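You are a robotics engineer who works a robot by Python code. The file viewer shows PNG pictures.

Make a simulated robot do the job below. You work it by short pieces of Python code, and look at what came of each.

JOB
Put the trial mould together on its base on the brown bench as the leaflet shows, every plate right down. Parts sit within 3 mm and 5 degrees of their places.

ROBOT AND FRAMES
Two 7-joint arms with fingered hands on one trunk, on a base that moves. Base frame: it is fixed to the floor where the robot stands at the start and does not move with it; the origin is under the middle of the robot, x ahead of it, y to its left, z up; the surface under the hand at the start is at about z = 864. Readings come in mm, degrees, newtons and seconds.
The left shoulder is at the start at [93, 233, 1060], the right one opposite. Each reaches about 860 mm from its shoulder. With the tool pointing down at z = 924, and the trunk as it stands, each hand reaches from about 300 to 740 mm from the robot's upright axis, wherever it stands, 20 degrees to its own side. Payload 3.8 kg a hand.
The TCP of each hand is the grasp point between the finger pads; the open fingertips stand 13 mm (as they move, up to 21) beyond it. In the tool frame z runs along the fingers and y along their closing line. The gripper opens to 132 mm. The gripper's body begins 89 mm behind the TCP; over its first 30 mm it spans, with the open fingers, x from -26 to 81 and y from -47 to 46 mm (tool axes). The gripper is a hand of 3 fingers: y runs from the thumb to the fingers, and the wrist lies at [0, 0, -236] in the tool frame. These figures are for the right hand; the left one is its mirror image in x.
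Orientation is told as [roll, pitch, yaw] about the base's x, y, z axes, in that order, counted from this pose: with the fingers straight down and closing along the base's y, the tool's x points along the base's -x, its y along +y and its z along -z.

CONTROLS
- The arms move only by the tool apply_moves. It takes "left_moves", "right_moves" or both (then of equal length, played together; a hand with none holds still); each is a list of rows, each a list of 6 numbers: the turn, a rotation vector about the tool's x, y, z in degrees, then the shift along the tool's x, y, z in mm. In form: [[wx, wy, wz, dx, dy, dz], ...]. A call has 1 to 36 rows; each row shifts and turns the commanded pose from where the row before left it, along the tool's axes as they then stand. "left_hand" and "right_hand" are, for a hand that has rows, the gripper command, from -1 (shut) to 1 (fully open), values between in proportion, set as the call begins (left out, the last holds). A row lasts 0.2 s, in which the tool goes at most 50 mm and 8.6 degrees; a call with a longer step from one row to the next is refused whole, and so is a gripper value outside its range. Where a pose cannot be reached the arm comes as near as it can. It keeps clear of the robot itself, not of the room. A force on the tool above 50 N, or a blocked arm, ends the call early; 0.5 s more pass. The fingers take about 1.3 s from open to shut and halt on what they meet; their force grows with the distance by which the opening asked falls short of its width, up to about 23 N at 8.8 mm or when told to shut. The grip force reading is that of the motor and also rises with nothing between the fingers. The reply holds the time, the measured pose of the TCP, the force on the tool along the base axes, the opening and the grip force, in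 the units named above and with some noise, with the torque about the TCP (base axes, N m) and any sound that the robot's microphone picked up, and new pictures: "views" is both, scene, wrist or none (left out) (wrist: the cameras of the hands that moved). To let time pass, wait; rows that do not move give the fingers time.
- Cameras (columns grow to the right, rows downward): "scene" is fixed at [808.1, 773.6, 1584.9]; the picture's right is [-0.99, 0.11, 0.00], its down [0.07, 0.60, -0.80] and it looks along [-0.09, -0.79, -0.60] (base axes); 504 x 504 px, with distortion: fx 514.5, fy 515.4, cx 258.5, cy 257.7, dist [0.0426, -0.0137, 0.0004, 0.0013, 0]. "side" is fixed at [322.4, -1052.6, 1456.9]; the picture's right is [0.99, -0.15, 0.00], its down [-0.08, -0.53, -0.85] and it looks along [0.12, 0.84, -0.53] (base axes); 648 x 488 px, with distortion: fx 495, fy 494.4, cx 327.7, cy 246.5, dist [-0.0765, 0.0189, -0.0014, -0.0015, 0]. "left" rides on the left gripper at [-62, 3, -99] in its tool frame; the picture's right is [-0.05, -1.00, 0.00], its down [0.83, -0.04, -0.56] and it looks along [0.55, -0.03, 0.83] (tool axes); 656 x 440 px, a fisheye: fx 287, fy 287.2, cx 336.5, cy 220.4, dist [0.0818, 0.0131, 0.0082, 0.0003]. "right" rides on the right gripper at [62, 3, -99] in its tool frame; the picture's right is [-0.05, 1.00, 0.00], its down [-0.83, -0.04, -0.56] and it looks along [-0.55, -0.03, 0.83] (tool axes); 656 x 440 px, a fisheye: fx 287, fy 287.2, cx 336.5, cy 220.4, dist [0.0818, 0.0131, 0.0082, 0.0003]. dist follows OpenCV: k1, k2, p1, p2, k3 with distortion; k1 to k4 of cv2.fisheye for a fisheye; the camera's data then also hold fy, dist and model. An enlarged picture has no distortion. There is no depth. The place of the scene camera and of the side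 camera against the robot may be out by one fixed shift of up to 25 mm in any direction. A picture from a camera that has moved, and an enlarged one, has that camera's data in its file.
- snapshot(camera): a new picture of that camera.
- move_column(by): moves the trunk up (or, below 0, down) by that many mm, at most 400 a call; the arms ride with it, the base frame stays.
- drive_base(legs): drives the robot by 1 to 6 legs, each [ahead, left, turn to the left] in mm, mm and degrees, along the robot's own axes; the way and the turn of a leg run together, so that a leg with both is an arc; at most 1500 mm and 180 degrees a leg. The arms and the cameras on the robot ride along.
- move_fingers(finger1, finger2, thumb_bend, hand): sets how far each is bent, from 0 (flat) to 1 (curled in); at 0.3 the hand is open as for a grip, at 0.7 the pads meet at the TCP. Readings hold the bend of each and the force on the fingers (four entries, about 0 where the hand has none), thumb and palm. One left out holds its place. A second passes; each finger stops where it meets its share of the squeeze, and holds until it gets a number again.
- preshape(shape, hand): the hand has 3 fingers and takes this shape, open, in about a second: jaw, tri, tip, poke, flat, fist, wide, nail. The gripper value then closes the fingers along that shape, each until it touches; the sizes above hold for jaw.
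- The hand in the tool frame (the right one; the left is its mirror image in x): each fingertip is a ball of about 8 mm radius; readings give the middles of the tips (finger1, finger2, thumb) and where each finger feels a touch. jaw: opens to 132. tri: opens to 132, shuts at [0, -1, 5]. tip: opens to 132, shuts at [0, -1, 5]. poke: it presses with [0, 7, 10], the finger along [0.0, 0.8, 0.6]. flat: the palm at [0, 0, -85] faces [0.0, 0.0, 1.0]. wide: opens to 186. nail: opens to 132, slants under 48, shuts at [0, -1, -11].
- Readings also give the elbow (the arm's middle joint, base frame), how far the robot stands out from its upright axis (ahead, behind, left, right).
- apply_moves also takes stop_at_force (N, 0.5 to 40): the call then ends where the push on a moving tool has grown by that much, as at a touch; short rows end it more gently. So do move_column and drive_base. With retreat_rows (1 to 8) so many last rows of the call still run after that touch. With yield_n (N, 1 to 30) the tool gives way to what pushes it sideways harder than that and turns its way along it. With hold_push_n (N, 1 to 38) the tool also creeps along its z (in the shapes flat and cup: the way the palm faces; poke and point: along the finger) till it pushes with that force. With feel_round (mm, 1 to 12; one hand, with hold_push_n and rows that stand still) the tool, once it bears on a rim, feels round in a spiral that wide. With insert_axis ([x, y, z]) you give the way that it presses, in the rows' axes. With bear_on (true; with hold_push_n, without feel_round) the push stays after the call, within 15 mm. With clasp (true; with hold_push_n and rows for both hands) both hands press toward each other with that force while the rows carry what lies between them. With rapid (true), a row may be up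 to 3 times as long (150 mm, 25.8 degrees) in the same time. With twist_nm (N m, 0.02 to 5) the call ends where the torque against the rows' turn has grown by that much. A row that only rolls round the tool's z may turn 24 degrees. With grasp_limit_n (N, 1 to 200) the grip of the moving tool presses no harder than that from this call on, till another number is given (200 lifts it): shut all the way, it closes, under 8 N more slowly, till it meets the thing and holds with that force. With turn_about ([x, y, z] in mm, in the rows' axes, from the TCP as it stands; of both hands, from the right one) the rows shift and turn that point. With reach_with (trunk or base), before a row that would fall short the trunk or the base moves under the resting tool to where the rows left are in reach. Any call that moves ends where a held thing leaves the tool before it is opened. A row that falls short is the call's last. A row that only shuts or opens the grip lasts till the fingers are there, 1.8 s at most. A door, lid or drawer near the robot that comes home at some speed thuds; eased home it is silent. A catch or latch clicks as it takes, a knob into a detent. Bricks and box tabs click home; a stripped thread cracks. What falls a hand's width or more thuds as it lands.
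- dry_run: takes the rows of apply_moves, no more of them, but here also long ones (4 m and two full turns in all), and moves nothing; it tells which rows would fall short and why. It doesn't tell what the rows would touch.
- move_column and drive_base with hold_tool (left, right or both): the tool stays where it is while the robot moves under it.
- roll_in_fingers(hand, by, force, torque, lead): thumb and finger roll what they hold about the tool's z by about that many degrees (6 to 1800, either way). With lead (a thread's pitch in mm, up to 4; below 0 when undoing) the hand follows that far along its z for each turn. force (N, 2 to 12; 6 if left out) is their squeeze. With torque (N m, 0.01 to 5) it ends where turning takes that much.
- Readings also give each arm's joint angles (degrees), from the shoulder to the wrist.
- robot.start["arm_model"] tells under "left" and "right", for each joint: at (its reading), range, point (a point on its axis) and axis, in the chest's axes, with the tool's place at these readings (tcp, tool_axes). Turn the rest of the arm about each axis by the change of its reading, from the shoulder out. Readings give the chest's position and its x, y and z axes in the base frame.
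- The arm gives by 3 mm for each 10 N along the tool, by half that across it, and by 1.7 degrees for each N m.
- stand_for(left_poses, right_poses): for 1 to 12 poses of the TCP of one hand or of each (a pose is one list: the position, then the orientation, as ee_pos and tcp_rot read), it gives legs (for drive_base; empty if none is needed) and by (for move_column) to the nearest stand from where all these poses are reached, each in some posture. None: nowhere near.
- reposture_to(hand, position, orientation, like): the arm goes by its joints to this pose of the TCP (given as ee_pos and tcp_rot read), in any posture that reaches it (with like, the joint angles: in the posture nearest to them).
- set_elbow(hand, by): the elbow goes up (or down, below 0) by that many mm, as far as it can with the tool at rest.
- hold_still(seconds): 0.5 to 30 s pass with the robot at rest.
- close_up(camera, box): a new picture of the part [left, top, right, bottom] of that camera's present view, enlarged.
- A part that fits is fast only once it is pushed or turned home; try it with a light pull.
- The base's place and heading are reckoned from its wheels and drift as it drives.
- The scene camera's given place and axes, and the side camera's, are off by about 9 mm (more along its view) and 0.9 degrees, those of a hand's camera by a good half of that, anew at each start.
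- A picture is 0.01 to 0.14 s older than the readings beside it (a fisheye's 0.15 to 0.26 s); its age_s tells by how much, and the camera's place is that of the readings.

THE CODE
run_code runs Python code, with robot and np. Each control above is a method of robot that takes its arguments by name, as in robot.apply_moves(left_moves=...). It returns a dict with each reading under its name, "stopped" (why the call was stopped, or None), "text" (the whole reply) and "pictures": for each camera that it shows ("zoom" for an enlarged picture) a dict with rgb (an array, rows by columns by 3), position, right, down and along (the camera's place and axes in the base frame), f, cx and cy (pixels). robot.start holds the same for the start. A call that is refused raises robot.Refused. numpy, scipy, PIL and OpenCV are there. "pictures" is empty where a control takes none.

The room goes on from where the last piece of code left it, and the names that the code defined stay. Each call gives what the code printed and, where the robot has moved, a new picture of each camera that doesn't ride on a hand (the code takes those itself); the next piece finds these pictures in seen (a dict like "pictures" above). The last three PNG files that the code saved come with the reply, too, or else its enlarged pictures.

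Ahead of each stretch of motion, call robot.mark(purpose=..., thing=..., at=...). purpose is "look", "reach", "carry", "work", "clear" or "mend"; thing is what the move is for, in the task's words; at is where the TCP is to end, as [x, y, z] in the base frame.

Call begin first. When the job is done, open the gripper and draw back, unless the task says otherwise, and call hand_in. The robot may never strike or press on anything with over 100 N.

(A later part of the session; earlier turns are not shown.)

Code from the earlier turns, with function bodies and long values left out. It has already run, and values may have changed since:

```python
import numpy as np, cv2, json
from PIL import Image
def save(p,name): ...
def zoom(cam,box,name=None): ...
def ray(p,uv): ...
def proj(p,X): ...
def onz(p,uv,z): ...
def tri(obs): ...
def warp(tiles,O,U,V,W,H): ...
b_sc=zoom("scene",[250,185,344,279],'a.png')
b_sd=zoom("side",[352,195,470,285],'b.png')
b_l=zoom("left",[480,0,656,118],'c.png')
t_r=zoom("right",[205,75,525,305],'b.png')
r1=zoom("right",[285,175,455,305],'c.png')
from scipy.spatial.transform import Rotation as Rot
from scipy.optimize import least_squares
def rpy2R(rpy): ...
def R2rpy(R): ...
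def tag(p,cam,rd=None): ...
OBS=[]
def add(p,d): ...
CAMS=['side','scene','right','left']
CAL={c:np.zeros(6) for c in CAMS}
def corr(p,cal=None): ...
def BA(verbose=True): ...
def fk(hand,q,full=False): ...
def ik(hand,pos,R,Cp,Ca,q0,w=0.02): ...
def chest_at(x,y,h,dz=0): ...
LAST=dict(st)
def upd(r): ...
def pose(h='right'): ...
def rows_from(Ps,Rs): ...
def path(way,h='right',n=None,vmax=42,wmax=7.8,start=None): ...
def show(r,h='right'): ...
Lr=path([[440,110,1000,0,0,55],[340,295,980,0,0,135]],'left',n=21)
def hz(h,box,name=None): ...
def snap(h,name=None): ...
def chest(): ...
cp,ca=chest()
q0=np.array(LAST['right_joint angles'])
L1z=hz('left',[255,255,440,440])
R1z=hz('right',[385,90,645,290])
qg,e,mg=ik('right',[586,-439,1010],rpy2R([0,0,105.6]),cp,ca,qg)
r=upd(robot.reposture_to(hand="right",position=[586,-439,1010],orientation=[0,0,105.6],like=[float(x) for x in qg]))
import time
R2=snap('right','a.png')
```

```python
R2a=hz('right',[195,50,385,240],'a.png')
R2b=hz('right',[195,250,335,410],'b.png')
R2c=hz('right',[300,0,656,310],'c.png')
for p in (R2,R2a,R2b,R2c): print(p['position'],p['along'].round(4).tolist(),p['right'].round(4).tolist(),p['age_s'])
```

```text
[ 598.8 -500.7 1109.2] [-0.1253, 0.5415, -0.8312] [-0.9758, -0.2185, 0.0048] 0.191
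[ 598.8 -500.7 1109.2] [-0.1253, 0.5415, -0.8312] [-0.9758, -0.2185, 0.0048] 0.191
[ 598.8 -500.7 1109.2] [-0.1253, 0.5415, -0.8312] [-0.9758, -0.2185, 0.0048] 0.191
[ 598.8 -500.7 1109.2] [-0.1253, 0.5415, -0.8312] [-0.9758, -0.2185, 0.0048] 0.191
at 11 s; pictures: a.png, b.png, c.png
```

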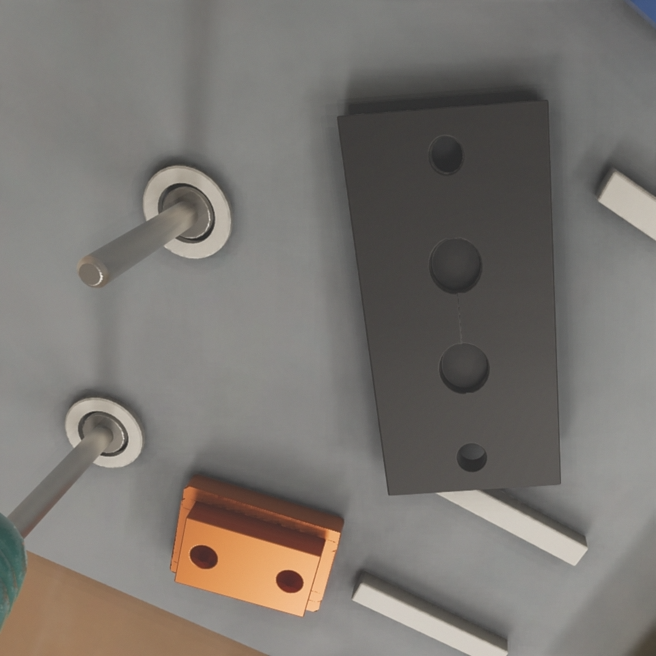

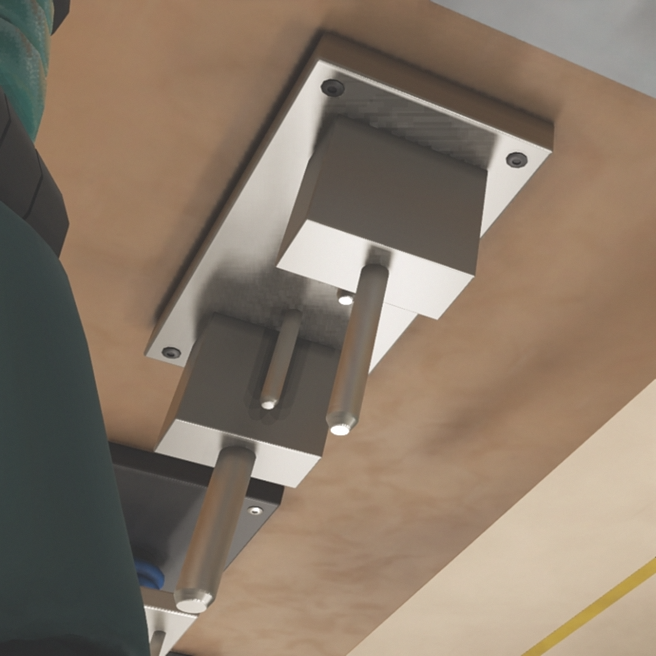

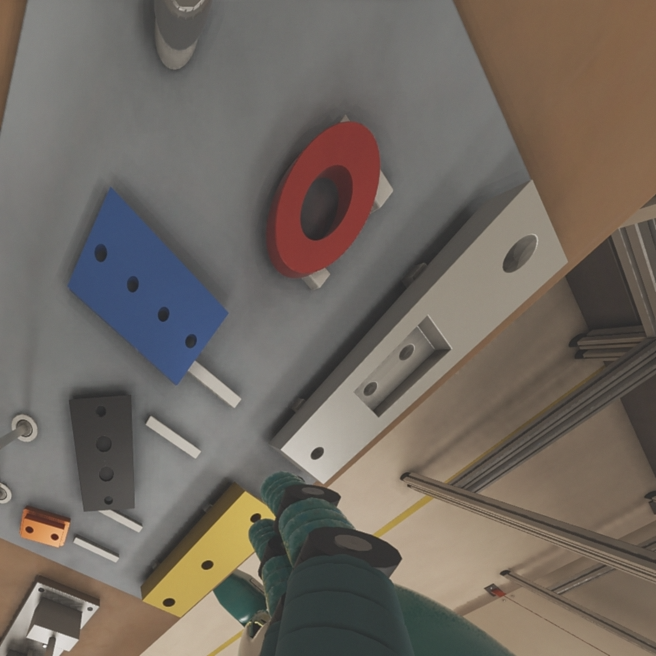

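```python
add(R2a,dict(bk3=(445.5,154.5),bk2=(455.5,265),bk1=(464.5,368),bk0=(472,457),bkc2=(338,116),bkc3=(548.5,100),bkc0=(561,484),bkc1=(388.5,494.5),pinB=(90.5,274),or1=(203,557),or0=(290,581)))
add(R2b,dict(scHM=(333,89),scLM=(516.5,160),scHP=(171,353),rM_HM=(305,219),rM_LM=(475,276),rM_LP=(438,319),rM_HP=(277,266),rP_HM=(175,419),rP_LM=(322,457),rP_LP=(296,488),rP_HP=(155,451),PS=(340,430),PB=(191,606),gP=(268,405.5),gM=(345,301)))
add(R2c,dict(bl3=(101,253),bl2=(133,284),bl1=(163.5,314),bl0=(191,341),sB=(520,253),sS=(317.5,453.5),yM=(207.5,565),yB=(169,602),blc2=(111,188),blc1=(69,285),blc0=(177,385),blc3=(228,313),sc3=(568,261),ring=(326,202)))
add(R1z,dict(sB=(91,268.5),sS=(255,262),yS=(345,259),yM=(428.5,255.5),yB=(513.5,251),t0=(50,212),t1=(20,492),bush=(92,468),scLM=(531,311),scHM=(483,377),sc3=(73,228),sc0=(286,223),sc2=(70,303),yc3=(326,216),yc0=(557,212),yc2=(312,295),yc1=(508,287)))
add(L1z,dict(scLP=(427,82),scHP=(532,176),scLM=(96,275),rP_LP=(433,208),rP_LM=(368,242),rP_HP=(527,281),rM_LP=(153,350),rM_LM=(106,373),rM_HP=(254,404),PB=(477,421),PS=(165,536),gM=(231,350),gP=(383,275),or0=(106,443),or1=(148,457),t2=(316,458),pinB=(85,629),pinA=(176,596)))
add(b_l,dict(gP=(263,266))); add(b_sd,dict(rP_HM=(410,150))); add(b_sc,dict(scHM=(201,178)))
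for p in (r1,t_r,b_l): p['pre']=True
def shot(p): return (p['cam'],tuple(np.round(p['tcp'],1))) if 'tcp' in p else None
SH={}; PRE=np.zeros(3)
def corr(p,cal=None,sh=None,pre=None):
    cal=CAL if cal is None else cal; sh=SH if sh is None else sh; pre=PRE if pre is None else pre
    c=cal[p['cam']]; q=dict(p)
    dR=Rot.from_rotvec(np.radians(c[:3])).as_matrix(); dt=c[3:]
    if 'Rt' in p:
        dR=p['Rt']@dR@p['Rt'].T; dt=p['Rt']@dt
    pos=p['position']+dt
    s=sh.get(shot(p))
    if s is not None:
        d2=Rot.from_rotvec(np.radians(s[:3])).as_matrix(); pos=p['tcp']+d2@(pos-p['tcp'])+s[3:]; dR=d2@dR
    if p.get('pre'):
        d2=Rot.from_euler('z',pre[2],degrees=True).as_matrix(); pos=d2@pos+np.r_[pre[:2],0]; dR=d2@dR
    q['position']=pos
    for k in('right','down','along'): q[k]=dR@p[k]
    return q
LEVEL=[['rM_HM','rM_HP','rM_LM','rM_LP','rP_HM','rP_HP','rP_LM','rP_LP'],['t0','t1','t2'],['scHM','scHP','scLM','scLP'],['yB','yM','yS'],['sB','sS'],['pinA','pinB'],['PB','PS']]
def BA(verbose=True):
    global PRE
    names=sorted({k for _,k,_ in OBS if len({shot(o[0]) or o[0]['cam'] for o in OBS if o[1]==k})>1})
    X0=np.array([tri([(corr(p),uv) for p,k,uv in OBS if k==n])[0] for n in names])
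    idx={n:i for i,n in enumerate(names)}
    groups={}
    for p,k,uv in OBS:
        if k in idx: groups.setdefault(id(p),[p,[],[]]); groups[id(p)][1].append(idx[k]); groups[id(p)][2].append(uv)
    shots=sorted({shot(g[0]) for g in groups.values() if shot(g[0])}); ns=len(shots); o=30+6*ns
    def f(x):
        cal={c:x[6*i:6*i+6] for i,c in enumerate(CAMS)}; shf=x[24:27]; pre=x[27:30]; sh={s:x[30+6*i:36+6*i] for i,s in enumerate(shots)}; X=x[o:].reshape(-1,3); r=[]
        for p,ii,uv in groups.values():
            r.append(((proj(corr(p,cal,sh,pre),X[ii])-np.array(uv))/1.0).ravel())
        for c in CAMS:
            if c in('side','scene'): r+= [cal[c][:3]/0.6,(cal[c][3:]-shf)/7]
            else: r+=[cal[c][:3]/0.35,cal[c][3:]/3.5]
        r.append(shf/12); r.append(pre/np.array([5,5,0.6]))
        for s in shots: r+=[sh[s][:3]/0.12,sh[s][3:]/0.5]
        for L in LEVEL:
            z=X[[idx[n] for n in L],2]; r.append((z-z.mean())/0.3)
        return np.concatenate(r)
    x0=np.r_[np.concatenate([CAL[c] for c in CAMS]),np.zeros(3),PRE,np.concatenate([SH.get(s,np.zeros(6)) for s in shots]),X0.ravel()]
    s_=least_squares(f,x0,loss='soft_l1',max_nfev=40)
    for i,c in enumerate(CAMS): CAL[c]=s_.x[6*i:6*i+6]
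    PRE=s_.x[27:30]
    for i,s in enumerate(shots): SH[s]=s_.x[30+6*i:36+6*i]
    P={n:s_.x[o+3*i:o+3+3*i] for n,i in idx.items()}
    cov=np.linalg.pinv(s_.jac.T@s_.jac); sg=np.sqrt(np.diag(cov))
    print(CAL,'pre',PRE,'rms',np.sqrt(np.mean(s_.fun**2)),'sd right',sg[12:18])
    for s in shots: print(s[0],np.array(s[1]),SH[s])
    if verbose:
        for n in names:
            if verbose is True or n in verbose: print(n,P[n],[round(float(np.linalg.norm(proj(corr(p),P[n])-uv)),1) for p,k,uv in OBS if k==n])
    return P
P=BA()
```

```text
{'side': array([ 0.47,  0.06,  0.34, -1.57, -2.32,  4.07]), 'scene': array([ 1.57, -0.58,  0.53,  1.74, -1.23,  2.87]), 'right': array([-0.28,  0.27,  0.44, -3.82,  1.23,  2.52]), 'left': array([ 0.12,  0.  ,  0.52, -4.9 ,  0.9 , -2.08])} pre [0.13 2.17 0.14] rms 0.9102758808866958 sd right [0.11 0.12 0.17 1.01 0.94 3.2 ]
left [507.4 -14.2 987.1] [-0.   -0.01  0.   -0.   -0.04  0.08]
left [519.9  44.2 980.2] [-0.   -0.01 -0.04 -0.08  0.03 -0.04]
right [ 271.2 -712.8 1171.4] [-0.04  0.02  0.11  0.05 -0.04 -0.14]
right [ 345.2 -500.1 1171.9] [ 0.03 -0.02  0.    0.    0.06  0.14]
right [ 585.7 -438.7 1009.4] [-0.07  0.03 -0.51  0.02 -0.01 -0.04]
PB [658.45 -98.06 967.08] [0.8, 1.9, 0.3, 0.6]
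PS [ 614.49 -221.08  966.81] [1.4, 0.5, 0.9, 0.2, 2.7]
bk0 [ 579.92 -398.3   885.15] [0.3, 0.3, 0.2, 0.4]
bk1 [ 586.61 -422.25  882.93] [0.4, 0.3, 0.1, 0.3]
bk2 [ 593.58 -447.04  880.41] [0.6, 0.8, 0.4, 0.6]
bk3 [ 600.32 -471.04  878.3 ] [0.7, 0.3, 0.4, 0.4]
bkc0 [ 553.54 -395.3   885.2 ] [0.6, 0.2, 0.5]
bkc1 [ 601.26 -382.14  885.25] [0.2, 2.4, 1.2, 0.4]
bkc2 [ 626.56 -473.89  877.2 ] [0.5, 0.2, 0.2, 0.3]
bkc3 [ 578.74 -487.02  877.09] [0.4, 0.5, 0.4]
bl0 [ 546.15 -527.44  884.17] [0.1, 0.3, 0.4, 0.2]
bl1 [ 568.87 -537.45  882.16] [0.4, 1.1, 0.6, 0.3]
bl2 [ 592.52 -547.65  879.92] [0.3, 0.4, 0.1, 0.1]
bl3 [ 615.44 -557.69  877.51] [0.0, 0.4, 0.4, 0.6]
blc0 [ 547.04 -500.59  884.77] [0.6, 1.1, 0.1]
blc1 [ 634.16 -539.02  876.65] [0.7, 0.8, 0.0, 1.4]
blc2 [ 614.65 -583.97  876.41] [0.3, 1.0, 0.4, 1.1]
blc3 [ 527.36 -546.38  884.89] [0.6, 1.4, 0.8]
bush [ 592.87 -641.13  895.04] [0.1, 0.5, 0.7, 0.6]
gM [ 623.74 -194.86  911.12] [0.9, 0.1, 0.9, 1.6]
gP [ 648.64 -123.43  910.87] [1.3, 0.3, 0.5]
or0 [ 626.8  -348.41  887.38] [0.6, 0.2, 0.4, 0.6, 0.9]
or1 [ 652.53 -352.12  887.49] [0.9, 0.2, 0.4, 0.5, 0.6]
pinA [ 685.79 -378.06  934.48] [0.6, 0.7, 0.6, 0.6]
pinB [ 662.61 -443.59  934.72] [0.3, 1.4, 1.1, 0.8, 0.7]
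rM_HM [ 637.17 -243.24  916.93] [0.2, 0.7, 0.2, 0.3]
rM_HP [ 645.74 -218.21  916.87] [1.3, 0.5, 0.1, 1.4, 0.5]
rM_LM [ 583.02 -224.76  916.87] [0.9, 0.2, 0.2, 0.3, 0.7]
rM_LP [ 592.11 -199.78  917.07] [1.7, 0.2, 0.6, 0.4, 1.0]
rP_HM [ 681.   -119.43  916.99] [0.3, 0.4]
rP_HP [689.58 -94.28 916.91] [0.7, 0.6, 0.4, 0.7]
rP_LM [ 627.13 -100.71  916.98] [1.1, 1.0, 1.2, 1.4, 1.8]
rP_LP [635.79 -75.73 917.15] [7.3, 0.7, 0.3, 0.6, 1.8]
ring [ 494.66 -599.64  886.72] [1.3, 2.9, 0.5, 1.2]
sB [ 375.91 -602.45  895.37] [0.1, 0.4, 0.8, 0.5, 0.6]
sS [ 419.82 -478.19  895.26] [0.4, 0.4, 0.3, 0.4, 1.1]
sc0 [ 397.6  -455.82  895.42] [0.6, 0.7, 0.3]
sc1 [ 451.33 -473.75  895.21] [0.4, 0.3]
sc2 [ 398.49 -625.1   894.95] [0.6, 0.1, 1.5]
sc3 [ 344.23 -606.26  894.85] [0.7, 0.6, 0.3, 6.5]
scHM [ 639.79 -255.32  873.77] [1.4, 0.8, 3.2]
scHP [699.42 -86.72 873.81] [0.8, 0.3, 0.4, 0.4, 0.1]
scLM [ 573.77 -232.51  873.79] [0.7, 0.3, 0.3, 0.2, 1.1, 1.2]
scLP [633.52 -63.46 873.7 ] [0.5, 0.1, 0.6]
t0 [ 328.86 -618.39  868.53] [0.2, 0.1, 0.2]
t1 [ 624.03 -723.42  868.57] [0.6, 0.3, 1.0, 0.5]
t2 [ 755.06 -352.58  868.51] [0.6, 0.7, 0.5]
yB [ 486.63 -289.98  899.3 ] [0.3, 0.1, 0.3, 0.7, 0.5]
yM [ 464.59 -352.44  899.39] [0.3, 0.2, 0.2, 0.4]
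yS [ 442.67 -414.25  899.35] [0.5, 0.1, 0.2, 0.9]
yc0 [ 463.98 -268.21  899.74] [1.1, 1.1, 0.6]
yc1 [ 518.84 -286.26  899.49] [1.1, 0.3, 0.4]
yc2 [ 465.18 -436.63  899.46] [0.4, 0.2, 0.7]
yc3 [ 409.85 -422.08  896.92] [6.9, 0.1, 10.3]
at 11 s; pictures: none, as the robot has not moved
```

```python
rail=onz(corr(R2),[(369,95),(375,86),(424,131),(430,122)],875); 
bkC=(P['bk0']+P['bk3'])/2; bkA=P['bk0']-P['bk3']; bkA/=np.linalg.norm(bkA); bkN=np.array([bkA[1],-bkA[0],0]); bkN/=np.linalg.norm(bkN)
print(bkC,bkA,[( round((x-bkC)@bkN,1),round((x-bkC)@bkA,1)) for x in rail])
def g(w): return float(np.clip(w/66-1,-1,1))
def go(way,h='right',n=None,grip=None,vmax=42,wmax=7.8,pad=0,**kw):
    rows=path(way,h,n,vmax,wmax)+[[0.]*6]*pad
    a={h+'_moves':rows}
    d=robot.dry_run(**a)
    if 'every row is in reach' not in d['text']:
        print(d['text']); raise RuntimeError('not in reach')
    if grip is not None: a[h+'_hand']=grip
    r=upd(robot.apply_moves(**a,**kw)); show(r,h); return r
G=bkC+bkA*4
Rg=rpy2R([0,-5.2,105.7]); tgt=G-Rg[:,2]*45
robot.mark(purpose="reach",thing="black plate",at=[float(x) for x in G+[0,0,6]])
r=go([[*tgt,0,-5.2,105.7]],grip=g(64),n=7)
time.sleep(0.4)
R3=snap('right','a.png'); R3a=hz('right',[215,60,455,300],'b.png')
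h_sc=tag(zoom('scene',[255,105,345,195],'c.png'),'scene')
```

```text
[ 590.12 -434.67  881.73] [-0.27  0.96  0.09] [(np.float64(-36.4), np.float64(-25.1)), (np.float64(-41.3), np.float64(-31.9)), (np.float64(-82.2), np.float64(6.2)), (np.float64(-87.0), np.float64(-1.4))]
t 13.0 stop None pos [590.6, -434.9, 926.9] rot [-0.2, -5.2, 105.9] F [0.0, 0.4, 0.0] T [-0.04, -0.02, -0.01] w 65.2 gf 2.4
  tips [[12.3, 39.6, 4.8], [-12.3, 38.9, 5.2], [0.2, -43.5, 5.1]] ff [0.1, 0.0, 0.2, 0.0, 0.1, 0.1] q [130.1, 60.3, -87.3, 85.6, -67.6, 87.8, 18.0]
   ["right joints allow a turn about the tool's z of: [160.0, -190.0]"]
at 13 s; pictures: scene, side, a.png, b.png, c.png
```

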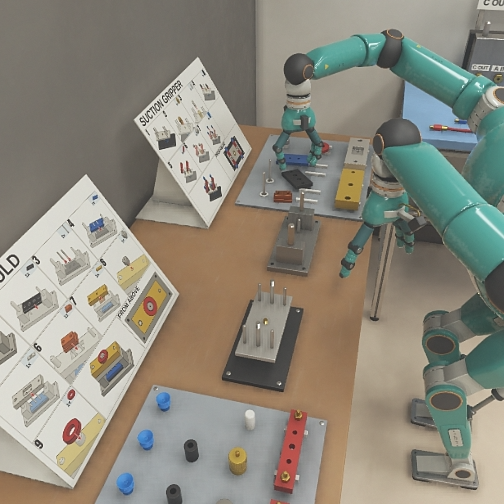

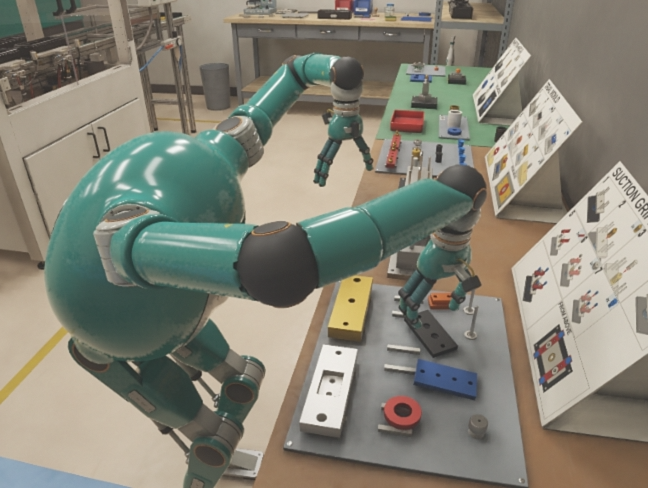

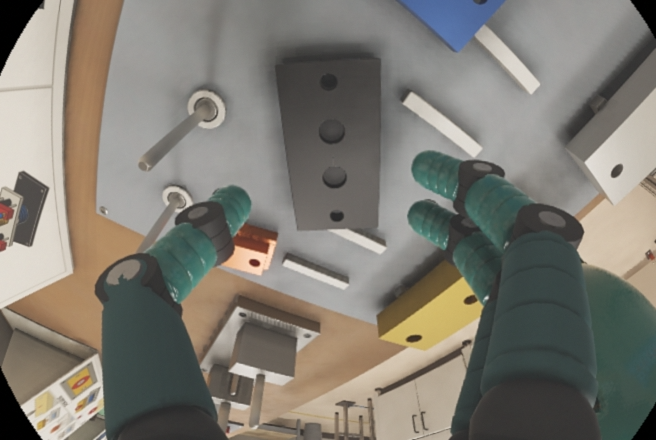

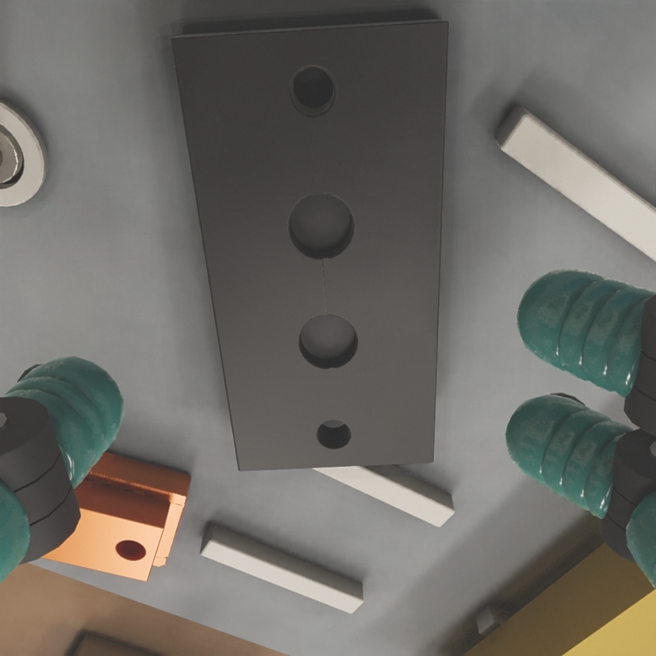

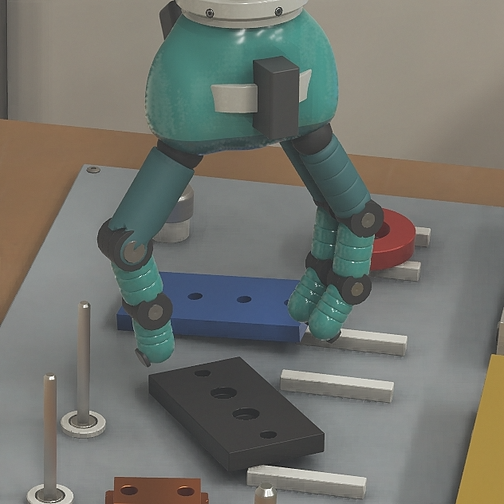

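```python
def circ(c,r,n=(0,0,1),N=48):
    n=np.array(n,float); n/=np.linalg.norm(n); a=np.cross(n,[1,0.1,0]); a/=np.linalg.norm(a); b=np.cross(n,a)
    t=np.linspace(0,2*np.pi,N); return np.array(c)+r*(np.cos(t)[:,None]*a+np.sin(t)[:,None]*b)
def over(p,curves,name,scale=1,col=(255,255,0),q=None):
    im=cv2.resize(p['rgb'],None,fx=scale,fy=scale,interpolation=cv2.INTER_CUBIC).copy(); q=corr(p) if q is None else q
    for c in curves:
        uv=(proj(q,c)+0.5)*scale-0.5
        if len(uv)==1: cv2.drawMarker(im,tuple(int(round(x)) for x in uv[0]),col,cv2.MARKER_CROSS,10,1)
        else: cv2.polylines(im,[np.round(uv*16).astype(np.int32)],False,col,1,cv2.LINE_AA,4)
    Image.fromarray(im).save(name)
def balls(p,tips=None,r=8,h='right'):
    tips=np.array(LAST[h+'_fingertips'] if tips is None else tips); pos,rp=pose(h); R=rpy2R(rp); q=corr(p)
    return [circ(pos+R@t,r,pos+R@t-q['position']) for t in tips]
nb=np.cross(bkN,bkA)
over(R3a,balls(R3a)+[circ(P['bk0'],3.8,nb),circ(P['bk3'],3.8,nb),circ(P['bk1'],6.5,nb),circ(P['bk2'],6.5,nb),np.array([P['bkc%d'%(i%4)] for i in range(5)])],'a.png',1.5)
over(h_sc,balls(h_sc),'b.png',1.5)
h_sd=tag(zoom('side',[385,255,493,336]),'side'); over(h_sd,balls(h_sd),'c.png',1.5)
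```

```text
at 13 s; pictures: a.png, b.png, c.png
```

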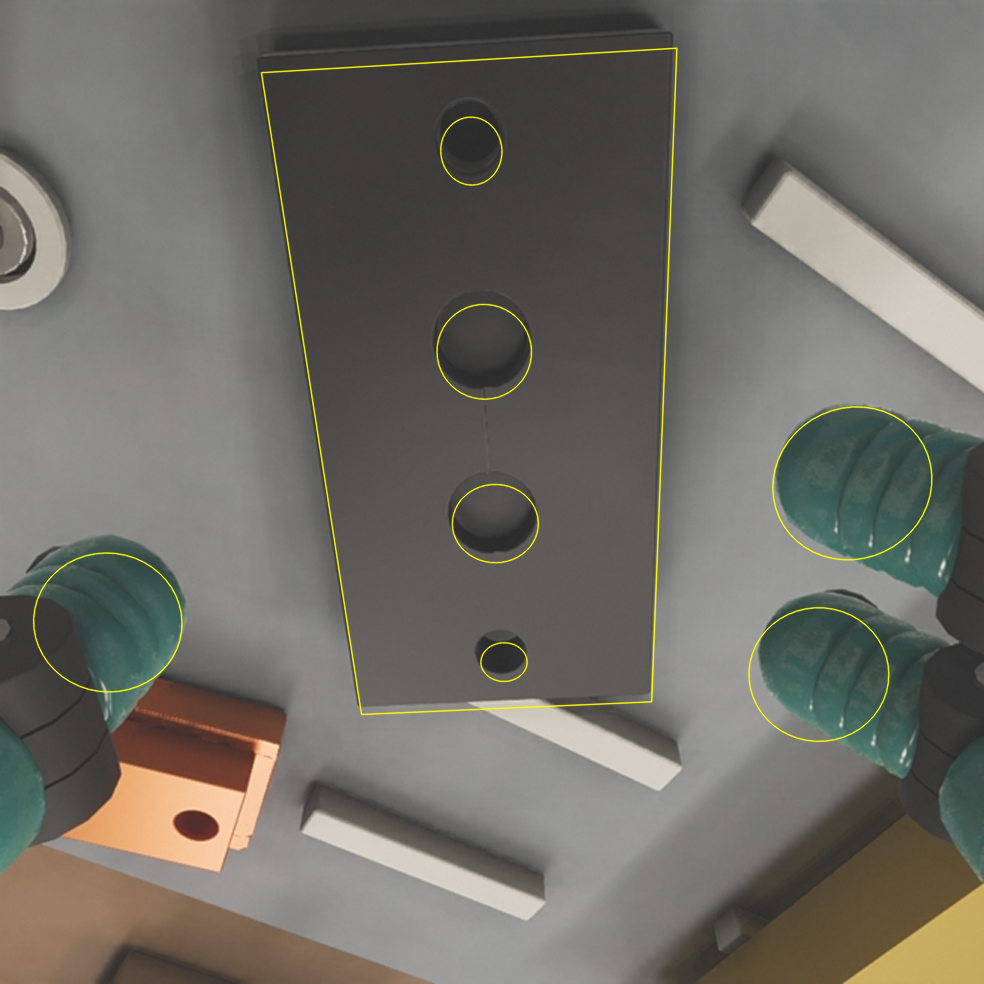

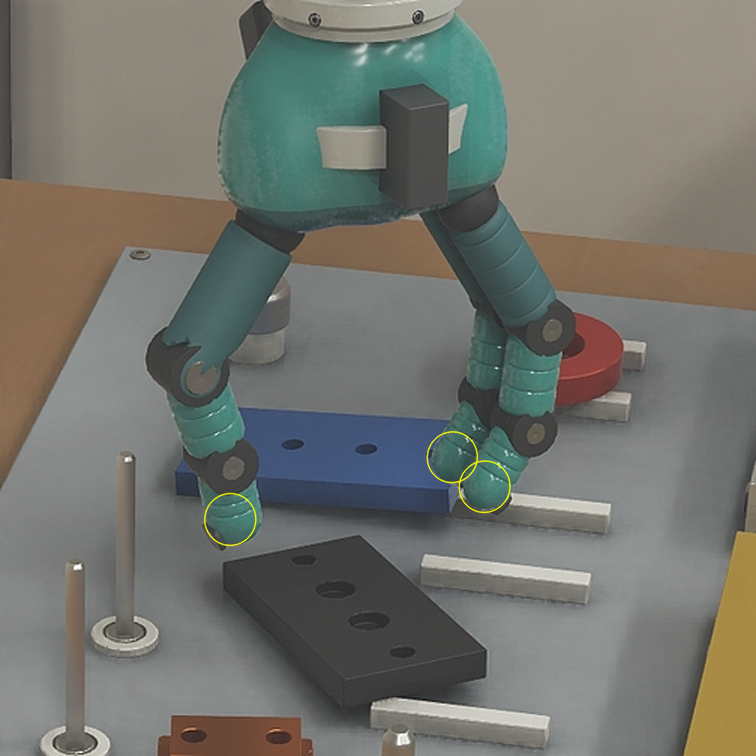

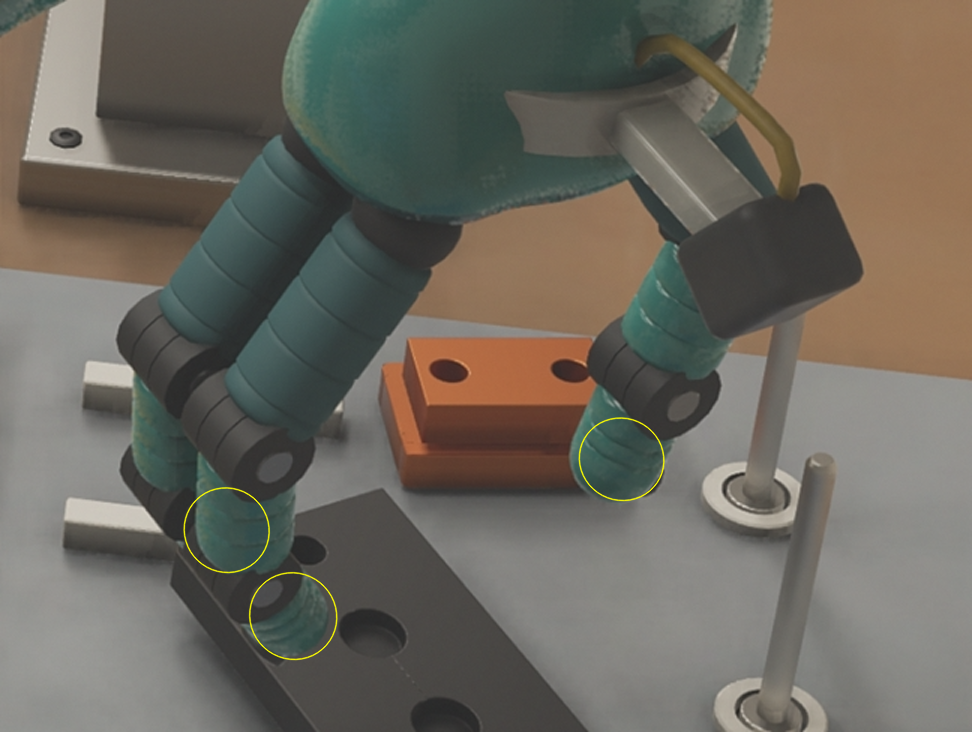

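```python
R3b=hz('right',[195,285,335,425],'a.png')
add(R3a,dict(bk3=(313,91),bk2=(321.5,226),bk1=(328.5,341),bk0=(333.8,434.5),bkc2=(172,38),bkc3=(448.5,20.5),bkc0=(433.5,462),bkc1=(239,470.5),or0=(130.5,549.5)))
add(R3,dict(yS=(471,300),yM=(413.5,338.5),sS=(616.5,170.5),t2=(104,210),blc0=(457,52),pinB=(143,166.5)))
OBS=[o for o in OBS if not((o[1]=='yc3' and o[0] is R1z) or (o[1]=='sc3' and o[0] is R1z) or (o[1]=='rP_LP' and o[0] is b_sc) or o[1]=='ring' or (o[1]=='scHM' and o[0] is b_sc))]
P=BA(['bk0','bk1','bk2','bk3','bkc0','bkc1','bkc2','bkc3','PB','PS','gM','gP','t0','t1','t2','pinB','yS','yM','sS'])
```

```text
{'side': array([ 0.48,  0.1 ,  0.36, -0.23, -2.95,  2.73]), 'scene': array([ 1.6 , -0.62,  0.57,  1.36, -0.89,  2.3 ]), 'right': array([-0.24,  0.3 ,  0.4 , -4.28,  0.77,  3.8 ]), 'left': array([ 0.14,  0.01,  0.48, -4.75,  0.59, -0.43])} pre [1.01 3.31 0.07] rms 4.921456190245496 sd right [0.1  0.11 0.15 1.   0.93 3.03]
left [507.4 -14.2 987.1] [-0.01  0.    0.01  0.   -0.04  0.07]
left [519.9  44.2 980.2] [ 0.   -0.01 -0.05 -0.07  0.03 -0.06]
right [ 271.2 -712.8 1171.4] [-0.01 -0.01  0.08  0.04 -0.04 -0.09]
right [ 345.2 -500.1 1171.9] [ 0.03 -0.01 -0.02  0.01  0.06  0.16]
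right [ 585.7 -438.7 1009.4] [-0.08  0.01 -0.53  0.29 -0.64 -0.35]
right [ 590.6 -434.9  926.9] [ 0.01 -0.03  0.04 -0.26  0.58  0.23]
PB [659.01 -98.09 965.41] [0.7, 1.7, 0.3, 0.5]
PS [ 615.1  -221.2   965.14] [1.3, 0.5, 1.1, 0.3, 2.7]
bk0 [ 580.68 -398.39  883.35] [0.4, 0.3, 0.3, 0.4, 0.2]
bk1 [ 587.35 -422.43  881.09] [0.7, 0.3, 0.3, 0.0, 0.6]
bk2 [ 594.29 -447.23  878.63] [0.8, 1.0, 0.6, 0.4, 0.5]
bk3 [ 601.02 -471.2   876.54] [0.6, 0.6, 0.2, 0.6, 0.4]
bkc0 [ 554.18 -395.43  883.53] [0.8, 0.5, 0.2, 0.5]
bkc1 [ 601.97 -382.19  883.56] [0.1, 2.3, 1.2, 0.6, 0.5]
bkc2 [ 627.33 -473.99  875.39] [0.5, 0.1, 0.2, 0.1, 0.2]
bkc3 [ 579.62 -487.22  875.24] [0.8, 0.5, 0.4, 0.7]
gM [ 624.38 -194.9   909.4 ] [0.8, 0.1, 0.9, 1.6]
gP [ 649.3  -123.43  909.13] [1.1, 0.3, 0.4]
pinB [ 663.43 -443.64  933.02] [0.6, 1.5, 1.2, 0.5, 0.6, 0.9]
sS [ 420.57 -478.36  893.34] [0.3, 0.3, 0.3, 0.4, 0.8, 0.6]
t0 [ 329.41 -618.61  866.58] [0.2, 0.2, 0.6]
t1 [ 624.98 -723.73  866.62] [0.7, 0.4, 1.2, 0.7]
t2 [ 755.87 -353.02  866.54] [0.6, 1.0, 0.3, 0.9]
yM [ 465.45 -352.18  897.54] [0.5, 0.4, 0.6, 0.2, 69.3]
yS [ 443.48 -413.99  897.55] [0.8, 0.4, 0.7, 0.4, 88.5]
at 13 s; pictures: a.png
```

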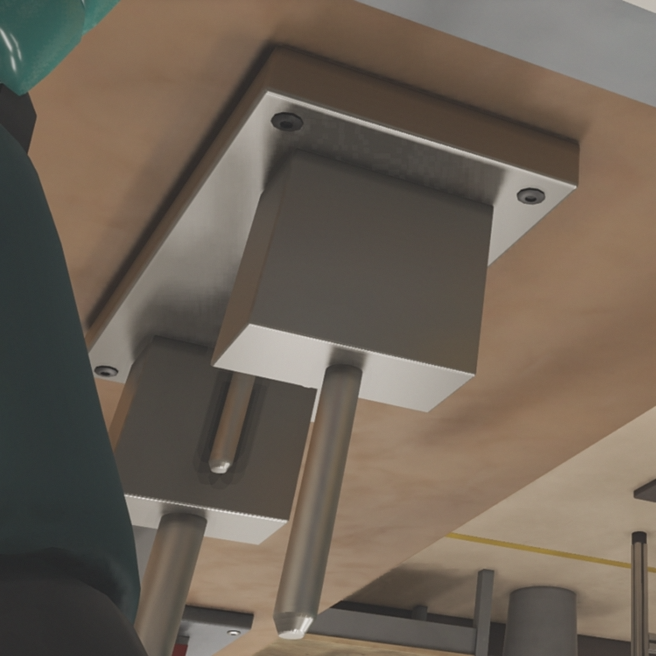

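```python
OBS=[o for o in OBS if not(o[0] is R3 and o[1] in('yS','yM'))]
add(R3,dict(yM=(471,300),yB=(413.5,338.5)))
add(R3b,dict(scHM=(287.5,121.5),scLM=(531,196),scHP=(106,371.5),rM_HM=(251,324),rM_LM=(475,374.5),rM_LP=(427,412),rM_HP=(213,366),rP_LM=(287,520),rP_LP=(256,545),PS=(291,634),gP=(218,469)))
P=BA(['bk0','bk3','PB','PS','gM','gP','t0','t1','t2'])
bkC=(P['bk0']+P['bk3'])/2; bkA=P['bk0']-P['bk3']; bkA/=np.linalg.norm(bkA); bkN=np.array([bkA[1],-bkA[0],0]); bkN/=np.linalg.norm(bkN)
print(bkC,bkA,np.degrees(np.arctan2(bkA[1],bkA[0])))
Rg=rpy2R([0,-5.2,105.7])
G=bkC+bkA*4+Rg[:,1]*1.0   # tips are centred 2 mm toward the thumb
pre_=G-Rg[:,2]*8
print(G,pre_)
r=go([[*pre_,0,-5.2,105.7]],n=5)
```

```text
{'side': array([ 0.48,  0.07,  0.41, -0.11, -2.75,  2.55]), 'scene': array([ 1.6 , -0.62,  0.62,  0.18, -0.78,  1.97]), 'right': array([-0.26,  0.29,  0.33, -4.53,  0.61,  3.81]), 'left': array([ 0.14,  0.04,  0.49, -4.99,  0.86, -0.41])} pre [0.69 3.14 0.07] rms 0.5873111012745592 sd right [0.09 0.1  0.14 0.97 0.92 3.03]
left [507.4 -14.2 987.1] [-0.01  0.03 -0.01  0.01  0.    0.1 ]
left [519.9  44.2 980.2] [ 0.02  0.   -0.02 -0.04  0.03 -0.09]
right [ 271.2 -712.8 1171.4] [-0.03 -0.01  0.07  0.04 -0.04 -0.13]
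right [ 345.2 -500.1 1171.9] [ 0.03 -0.02  0.01 -0.01  0.03  0.11]
right [ 585.7 -438.7 1009.4] [-0.07  0.01 -0.55  0.26 -0.68 -0.27]
right [ 590.6 -434.9  926.9] [-0.01 -0.01  0.02 -0.28  0.6   0.29]
PB [658.63 -97.83 965.49] [0.6, 1.8, 0.3, 0.6]
PS [ 614.85 -220.97  965.18] [1.3, 0.4, 1.1, 0.4, 2.6, 0.3]
bk0 [ 580.56 -398.17  883.46] [0.4, 0.3, 0.2, 0.4, 0.2]
bk3 [ 600.97 -470.93  876.65] [0.6, 0.5, 0.3, 0.6, 0.4]
gM [ 624.07 -194.66  909.51] [0.8, 0.1, 1.0, 1.6]
gP [ 649.11 -123.26  909.16] [0.9, 0.4, 0.9, 1.6]
t0 [ 329.56 -618.7   866.73] [0.2, 0.2, 0.6]
t1 [ 625.12 -723.4   866.77] [0.7, 0.4, 1.2, 0.7]
t2 [ 755.62 -352.67  866.68] [0.6, 1.0, 0.3, 1.0]
[ 590.76 -434.55  880.06] [-0.27  0.96  0.09] 105.66534865883449
[ 588.73 -430.99  880.41] [ 588.92 -431.69  888.38]
t 14.3 stop None pos [589.3, -432.2, 888.6] rot [-0.2, -5.2, 105.9] F [0.7, 0.9, -0.4] T [-0.01, 0.02, -0.02] w 63.8 gf 0.0
  tips [[12.1, 39.4, 4.6], [-11.5, 40.0, 5.5], [-0.1, -41.1, 3.3]] ff [0.0, 0.1, 0.0, 0.0, 0.0, 0.0] q [126.5, 60.0, -88.1, 88.1, -70.2, 83.7, 19.3]
   ["right joints allow a turn about the tool's z of: [160.0, -190.0]"]
at 14 s; pictures: scene, side
```

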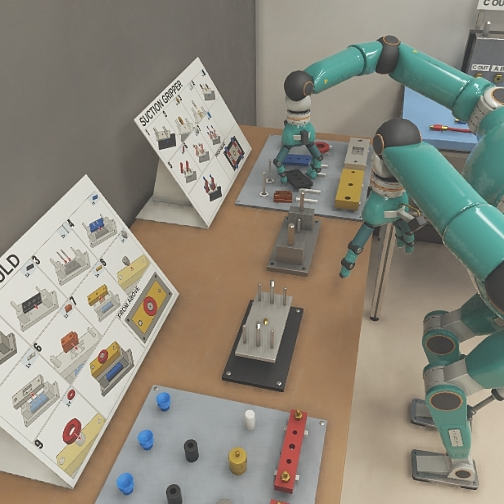

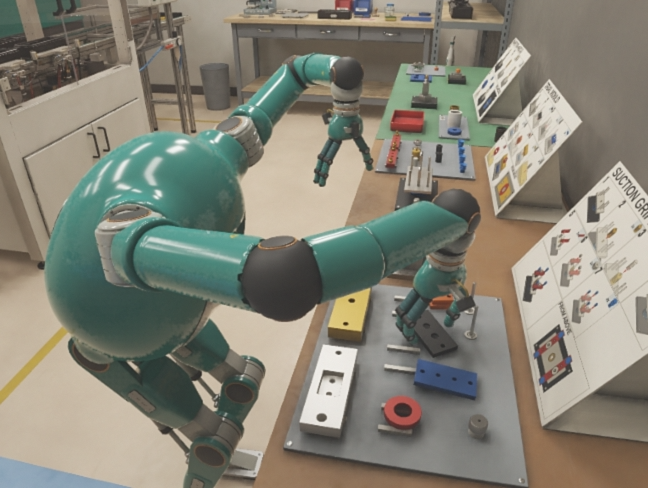

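```python
R4=snap('right'); R4a=hz('right',[200,55,470,325]); over(R4a,balls(R4a)+[circ(P['bk0'],3.8,nb),circ(P['bk3'],3.8,nb),np.array([P['bkc%d'%(i%4)] for i in range(5)])],'a.png',1)
def mv(rows,h='right',grip=None,**kw):
    a={h+'_moves':[[float(x) for x in r_] for r_ in rows]}
    if grip is not None: a[h+'_hand']=grip
    r=upd(robot.apply_moves(**a,**kw)); show(r,h); return r
r=mv([[0,0,0,0,0,2.0]]*2+[[0,0,0,0,0,1.0]]*9,stop_at_force=2.0)
time.sleep(0.3); snap('right','b.png')
```

```text
t 16.1 stop stopped in row 6 (right hand): the force on the tool changed by as much as was asked; the commanded pose now lies on the row's line, as far along as the tool got pos [589.6, -431.1, 883.3] rot [-0.2, -5.2, 105.9] F [0.2, 0.1, 0.2] T [-0.02, 0.02, 0.02] w 64.2 gf 0.0
  tips [[12.1, 39.4, 4.6], [-11.5, 40.0, 5.5], [-0.1, -41.1, 3.3]] ff [0.4, 0.1, 0.1, 0.0, 0.0, 0.1] q [126.0, 60.0, -88.2, 88.5, -70.5, 83.2, 19.6]
   ["right joints allow a turn about the tool's z of: [170.0, -190.0]", "stopped in row 6 (right hand): the force on the tool changed by as much as was asked; the commanded pose now lies on the row's line, as far along as the tool got", 'right_touch: [[16.8, 41.2, 13.9], -, -]']
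at 16 s; pictures: scene, side, a.png, b.png
```

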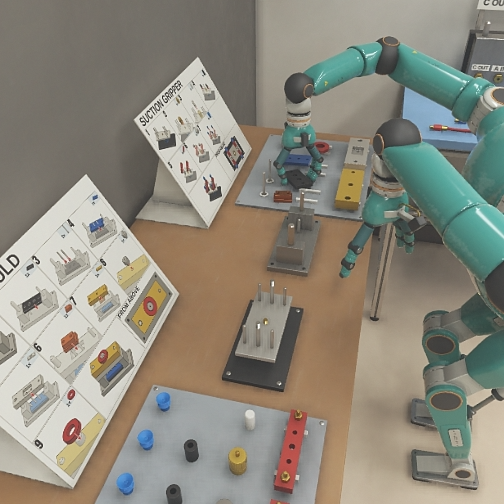

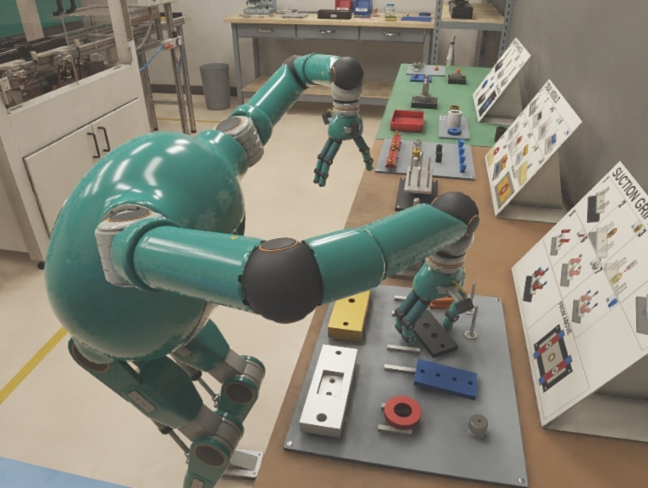

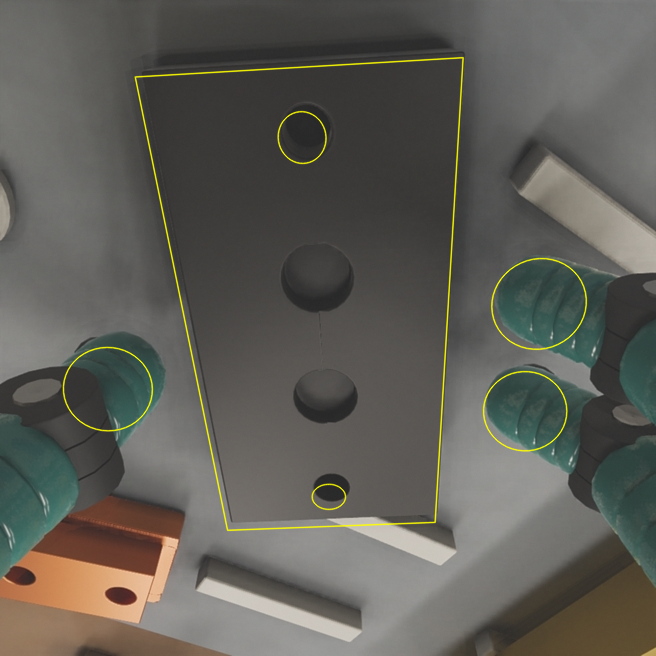

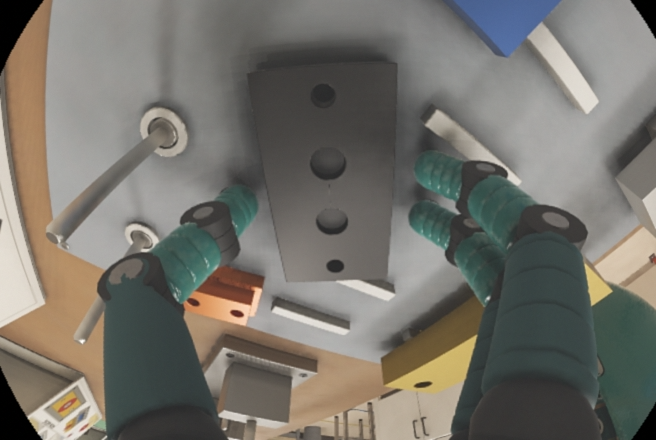

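```python
r=mv([[0,0,0,0,0,-0.5]]+[[0]*6]*4,grip=-1)
time.sleep(0.3); R5=snap('right','a.png'); print(r['text'])
```

```text
t 17.8 stop None pos [589.7, -431.1, 883.1] rot [-0.2, -5.2, 105.9] F [0.5, -0.2, 0.4] T [-0.01, 0.06, 0.0] w 44.7 gf 22.8
  tips [[12.5, 29.4, 4.9], [-11.8, 28.9, 5.2], [-0.3, -32.5, 4.0]] ff [11.7, 10.7, 0.0, 0.0, 21.6, 0.0] q [126.0, 59.9, -88.2, 88.4, -70.5, 83.2, 19.6]
   ["right joints allow a turn about the tool's z of: [170.0, -190.0]", 'right_touch: [[12.2, 24.5, 6.2], [-12.1, 24.0, 5.7], [-0.1, -26.0, 4.7]]']
time: 17.8
left_ee_pos: [520.1, 43.8, 980.2]
left_tcp_rot: [0.0, -0.1, 116.4]
left_contact_force: [0.1, 0.6, 0.3]
left_mean force: [0.09, -0.37, 0.0]
left_wrist_torque: [0.0, -0.02, -0.01]
left_gripper_width: 132.0
left_grip_force: 0.0
left_shape: jaw
left_bend: [0.3, 0.3, 0.3]
left_finger forces: [0.1, 0.1, 0.0, 0.0, 0.0, 0.0]
left_fingertips: [[-12.1, 73.6, 4.6], [11.9, 73.9, 4.6], [0.5, -74.9, 4.3]]
left_joint angles: [131.2, 106.4, -72.9, 134.0, -59.5, 98.4, 104.5]
left_elbow: [430.0, 321.6, 1161.4]
right_ee_pos: [589.7, -431.1, 883.1]
right_tcp_rot: [-0.2, -5.2, 105.9]
right_contact_force: [0.5, -0.2, 0.4]
right_mean force: [-0.02, 0.14, 0.27]
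right_wrist_torque: [-0.01, 0.06, 0.0]
right_gripper_width: 44.7
right_grip_force: 22.8
right_shape: jaw
right_bend: [0.57, 0.57, 0.56]
right_finger forces: [11.7, 10.7, 0.0, 0.0, 21.6, 0.0]
right_fingertips: [[12.5, 29.4, 4.9], [-11.8, 28.9, 5.2], [-0.3, -32.5, 4.0]]
right_touch: [[12.2, 24.5, 6.2], [-12.1, 24.0, 5.7], [-0.1, -26.0, 4.7]]
right_joint angles: [126.0, 59.9, -88.2, 88.4, -70.5, 83.2, 19.6]
right_elbow: [338.2, -603.9, 1136.7]
right joints allow a turn about the tool's z of: [170.0, -190.0]
trunk travel left (down, up): [-351.0, 131.0]
robot x, y, heading: [104.5, -123.7, -18.9]
stands out: [623.0, 280.0, 603.0, 450.0]
chest position: [147.2, -142.4, 1049.4]
chest axes: [[0.8291, -0.2788, -0.4846], [0.3188, 0.9478, 0.0], [0.4594, -0.1545, 0.8747]]
at 18 s; pictures: scene, side, a.png
```

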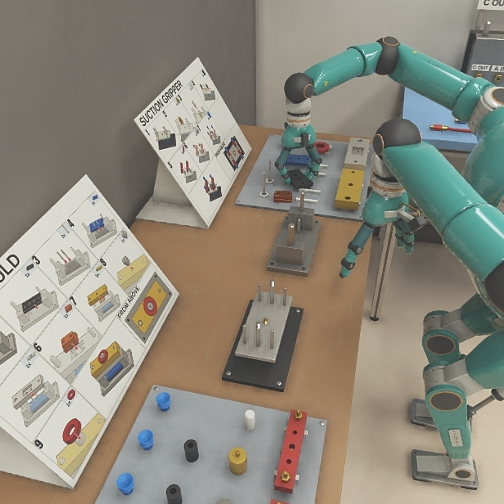

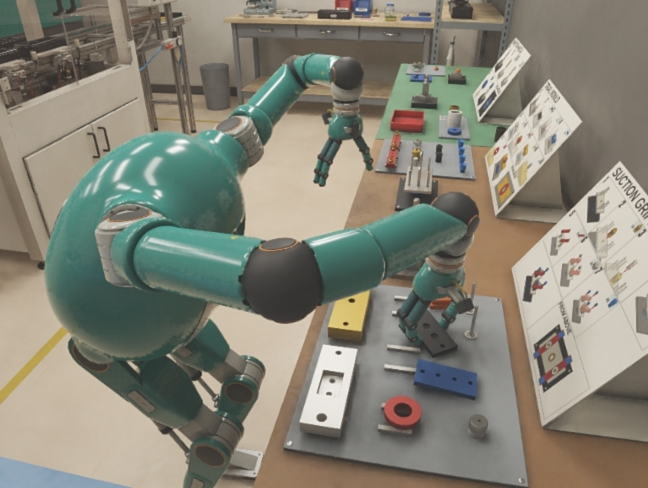

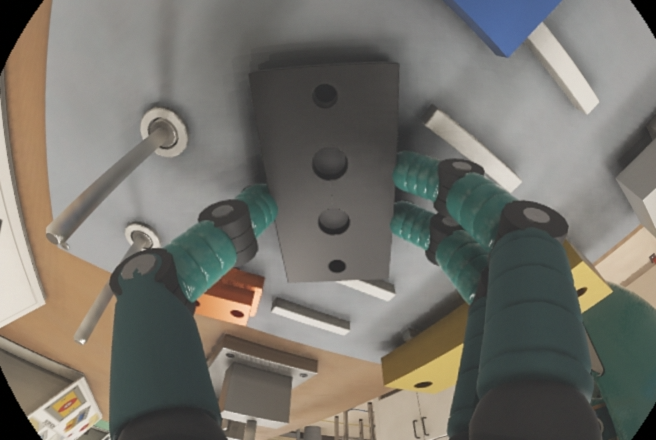

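```python
R5a=hz('right',[200,55,470,325])
MC=(P['PB']+P['PS'])/2; d_=P['PB']-P['PS']; MY=np.degrees(np.arctan2(d_[1],d_[0])); print(MC,MY)
V=np.array([np.cos(np.radians(MY)),np.sin(np.radians(MY)),0]); U=np.array([V[1],-V[0],0])
T=MC+4*V-0.85*U
robot.mark(purpose="carry",thing="black plate",at=[float(T[0]),float(T[1]),887.])
r=go([[589.7,-431.5,905,0,-5.2,105.9],[592,-420,975,0,-2.5,100],[612,-290,1008,0,0,82],[T[0]-2,T[1]-6,1000,0,0,71.5],[T[0],T[1],975,0,0,MY],[T[0],T[1],945,0,0,MY]],vmax=32,pad=2)
R6=snap('right','a.png'); R6a=hz('right',[180,10,490,380],'b.png'); L6=hz('left',[255,270,425,440],'c.png')
```

```text
[ 636.74 -159.4   965.34] 70.42520807365348
t 21.7 stop None pos [638.5, -154.7, 946.2] rot [0.2, 0.3, 70.1] F [1.2, -0.9, -3.3] T [-0.01, -0.03, 0.03] w 44.3 gf 22.7
  tips [[12.5, 29.4, 4.9], [-11.8, 28.9, 5.2], [-0.3, -32.5, 4.0]] ff [10.3, 10.7, 0.0, 0.0, 21.0, 0.1] q [141.4, 15.2, -88.7, 53.8, -64.8, 90.3, 68.6]
   ["right joints allow a turn about the tool's z of: [110.0, -240.0]", 'right_touch: [[11.6, 24.2, 4.7], [-11.5, 24.0, 5.5], [0.6, -26.1, 3.6]]']
at 22 s; pictures: scene, side, a.png, b.png, c.png
```

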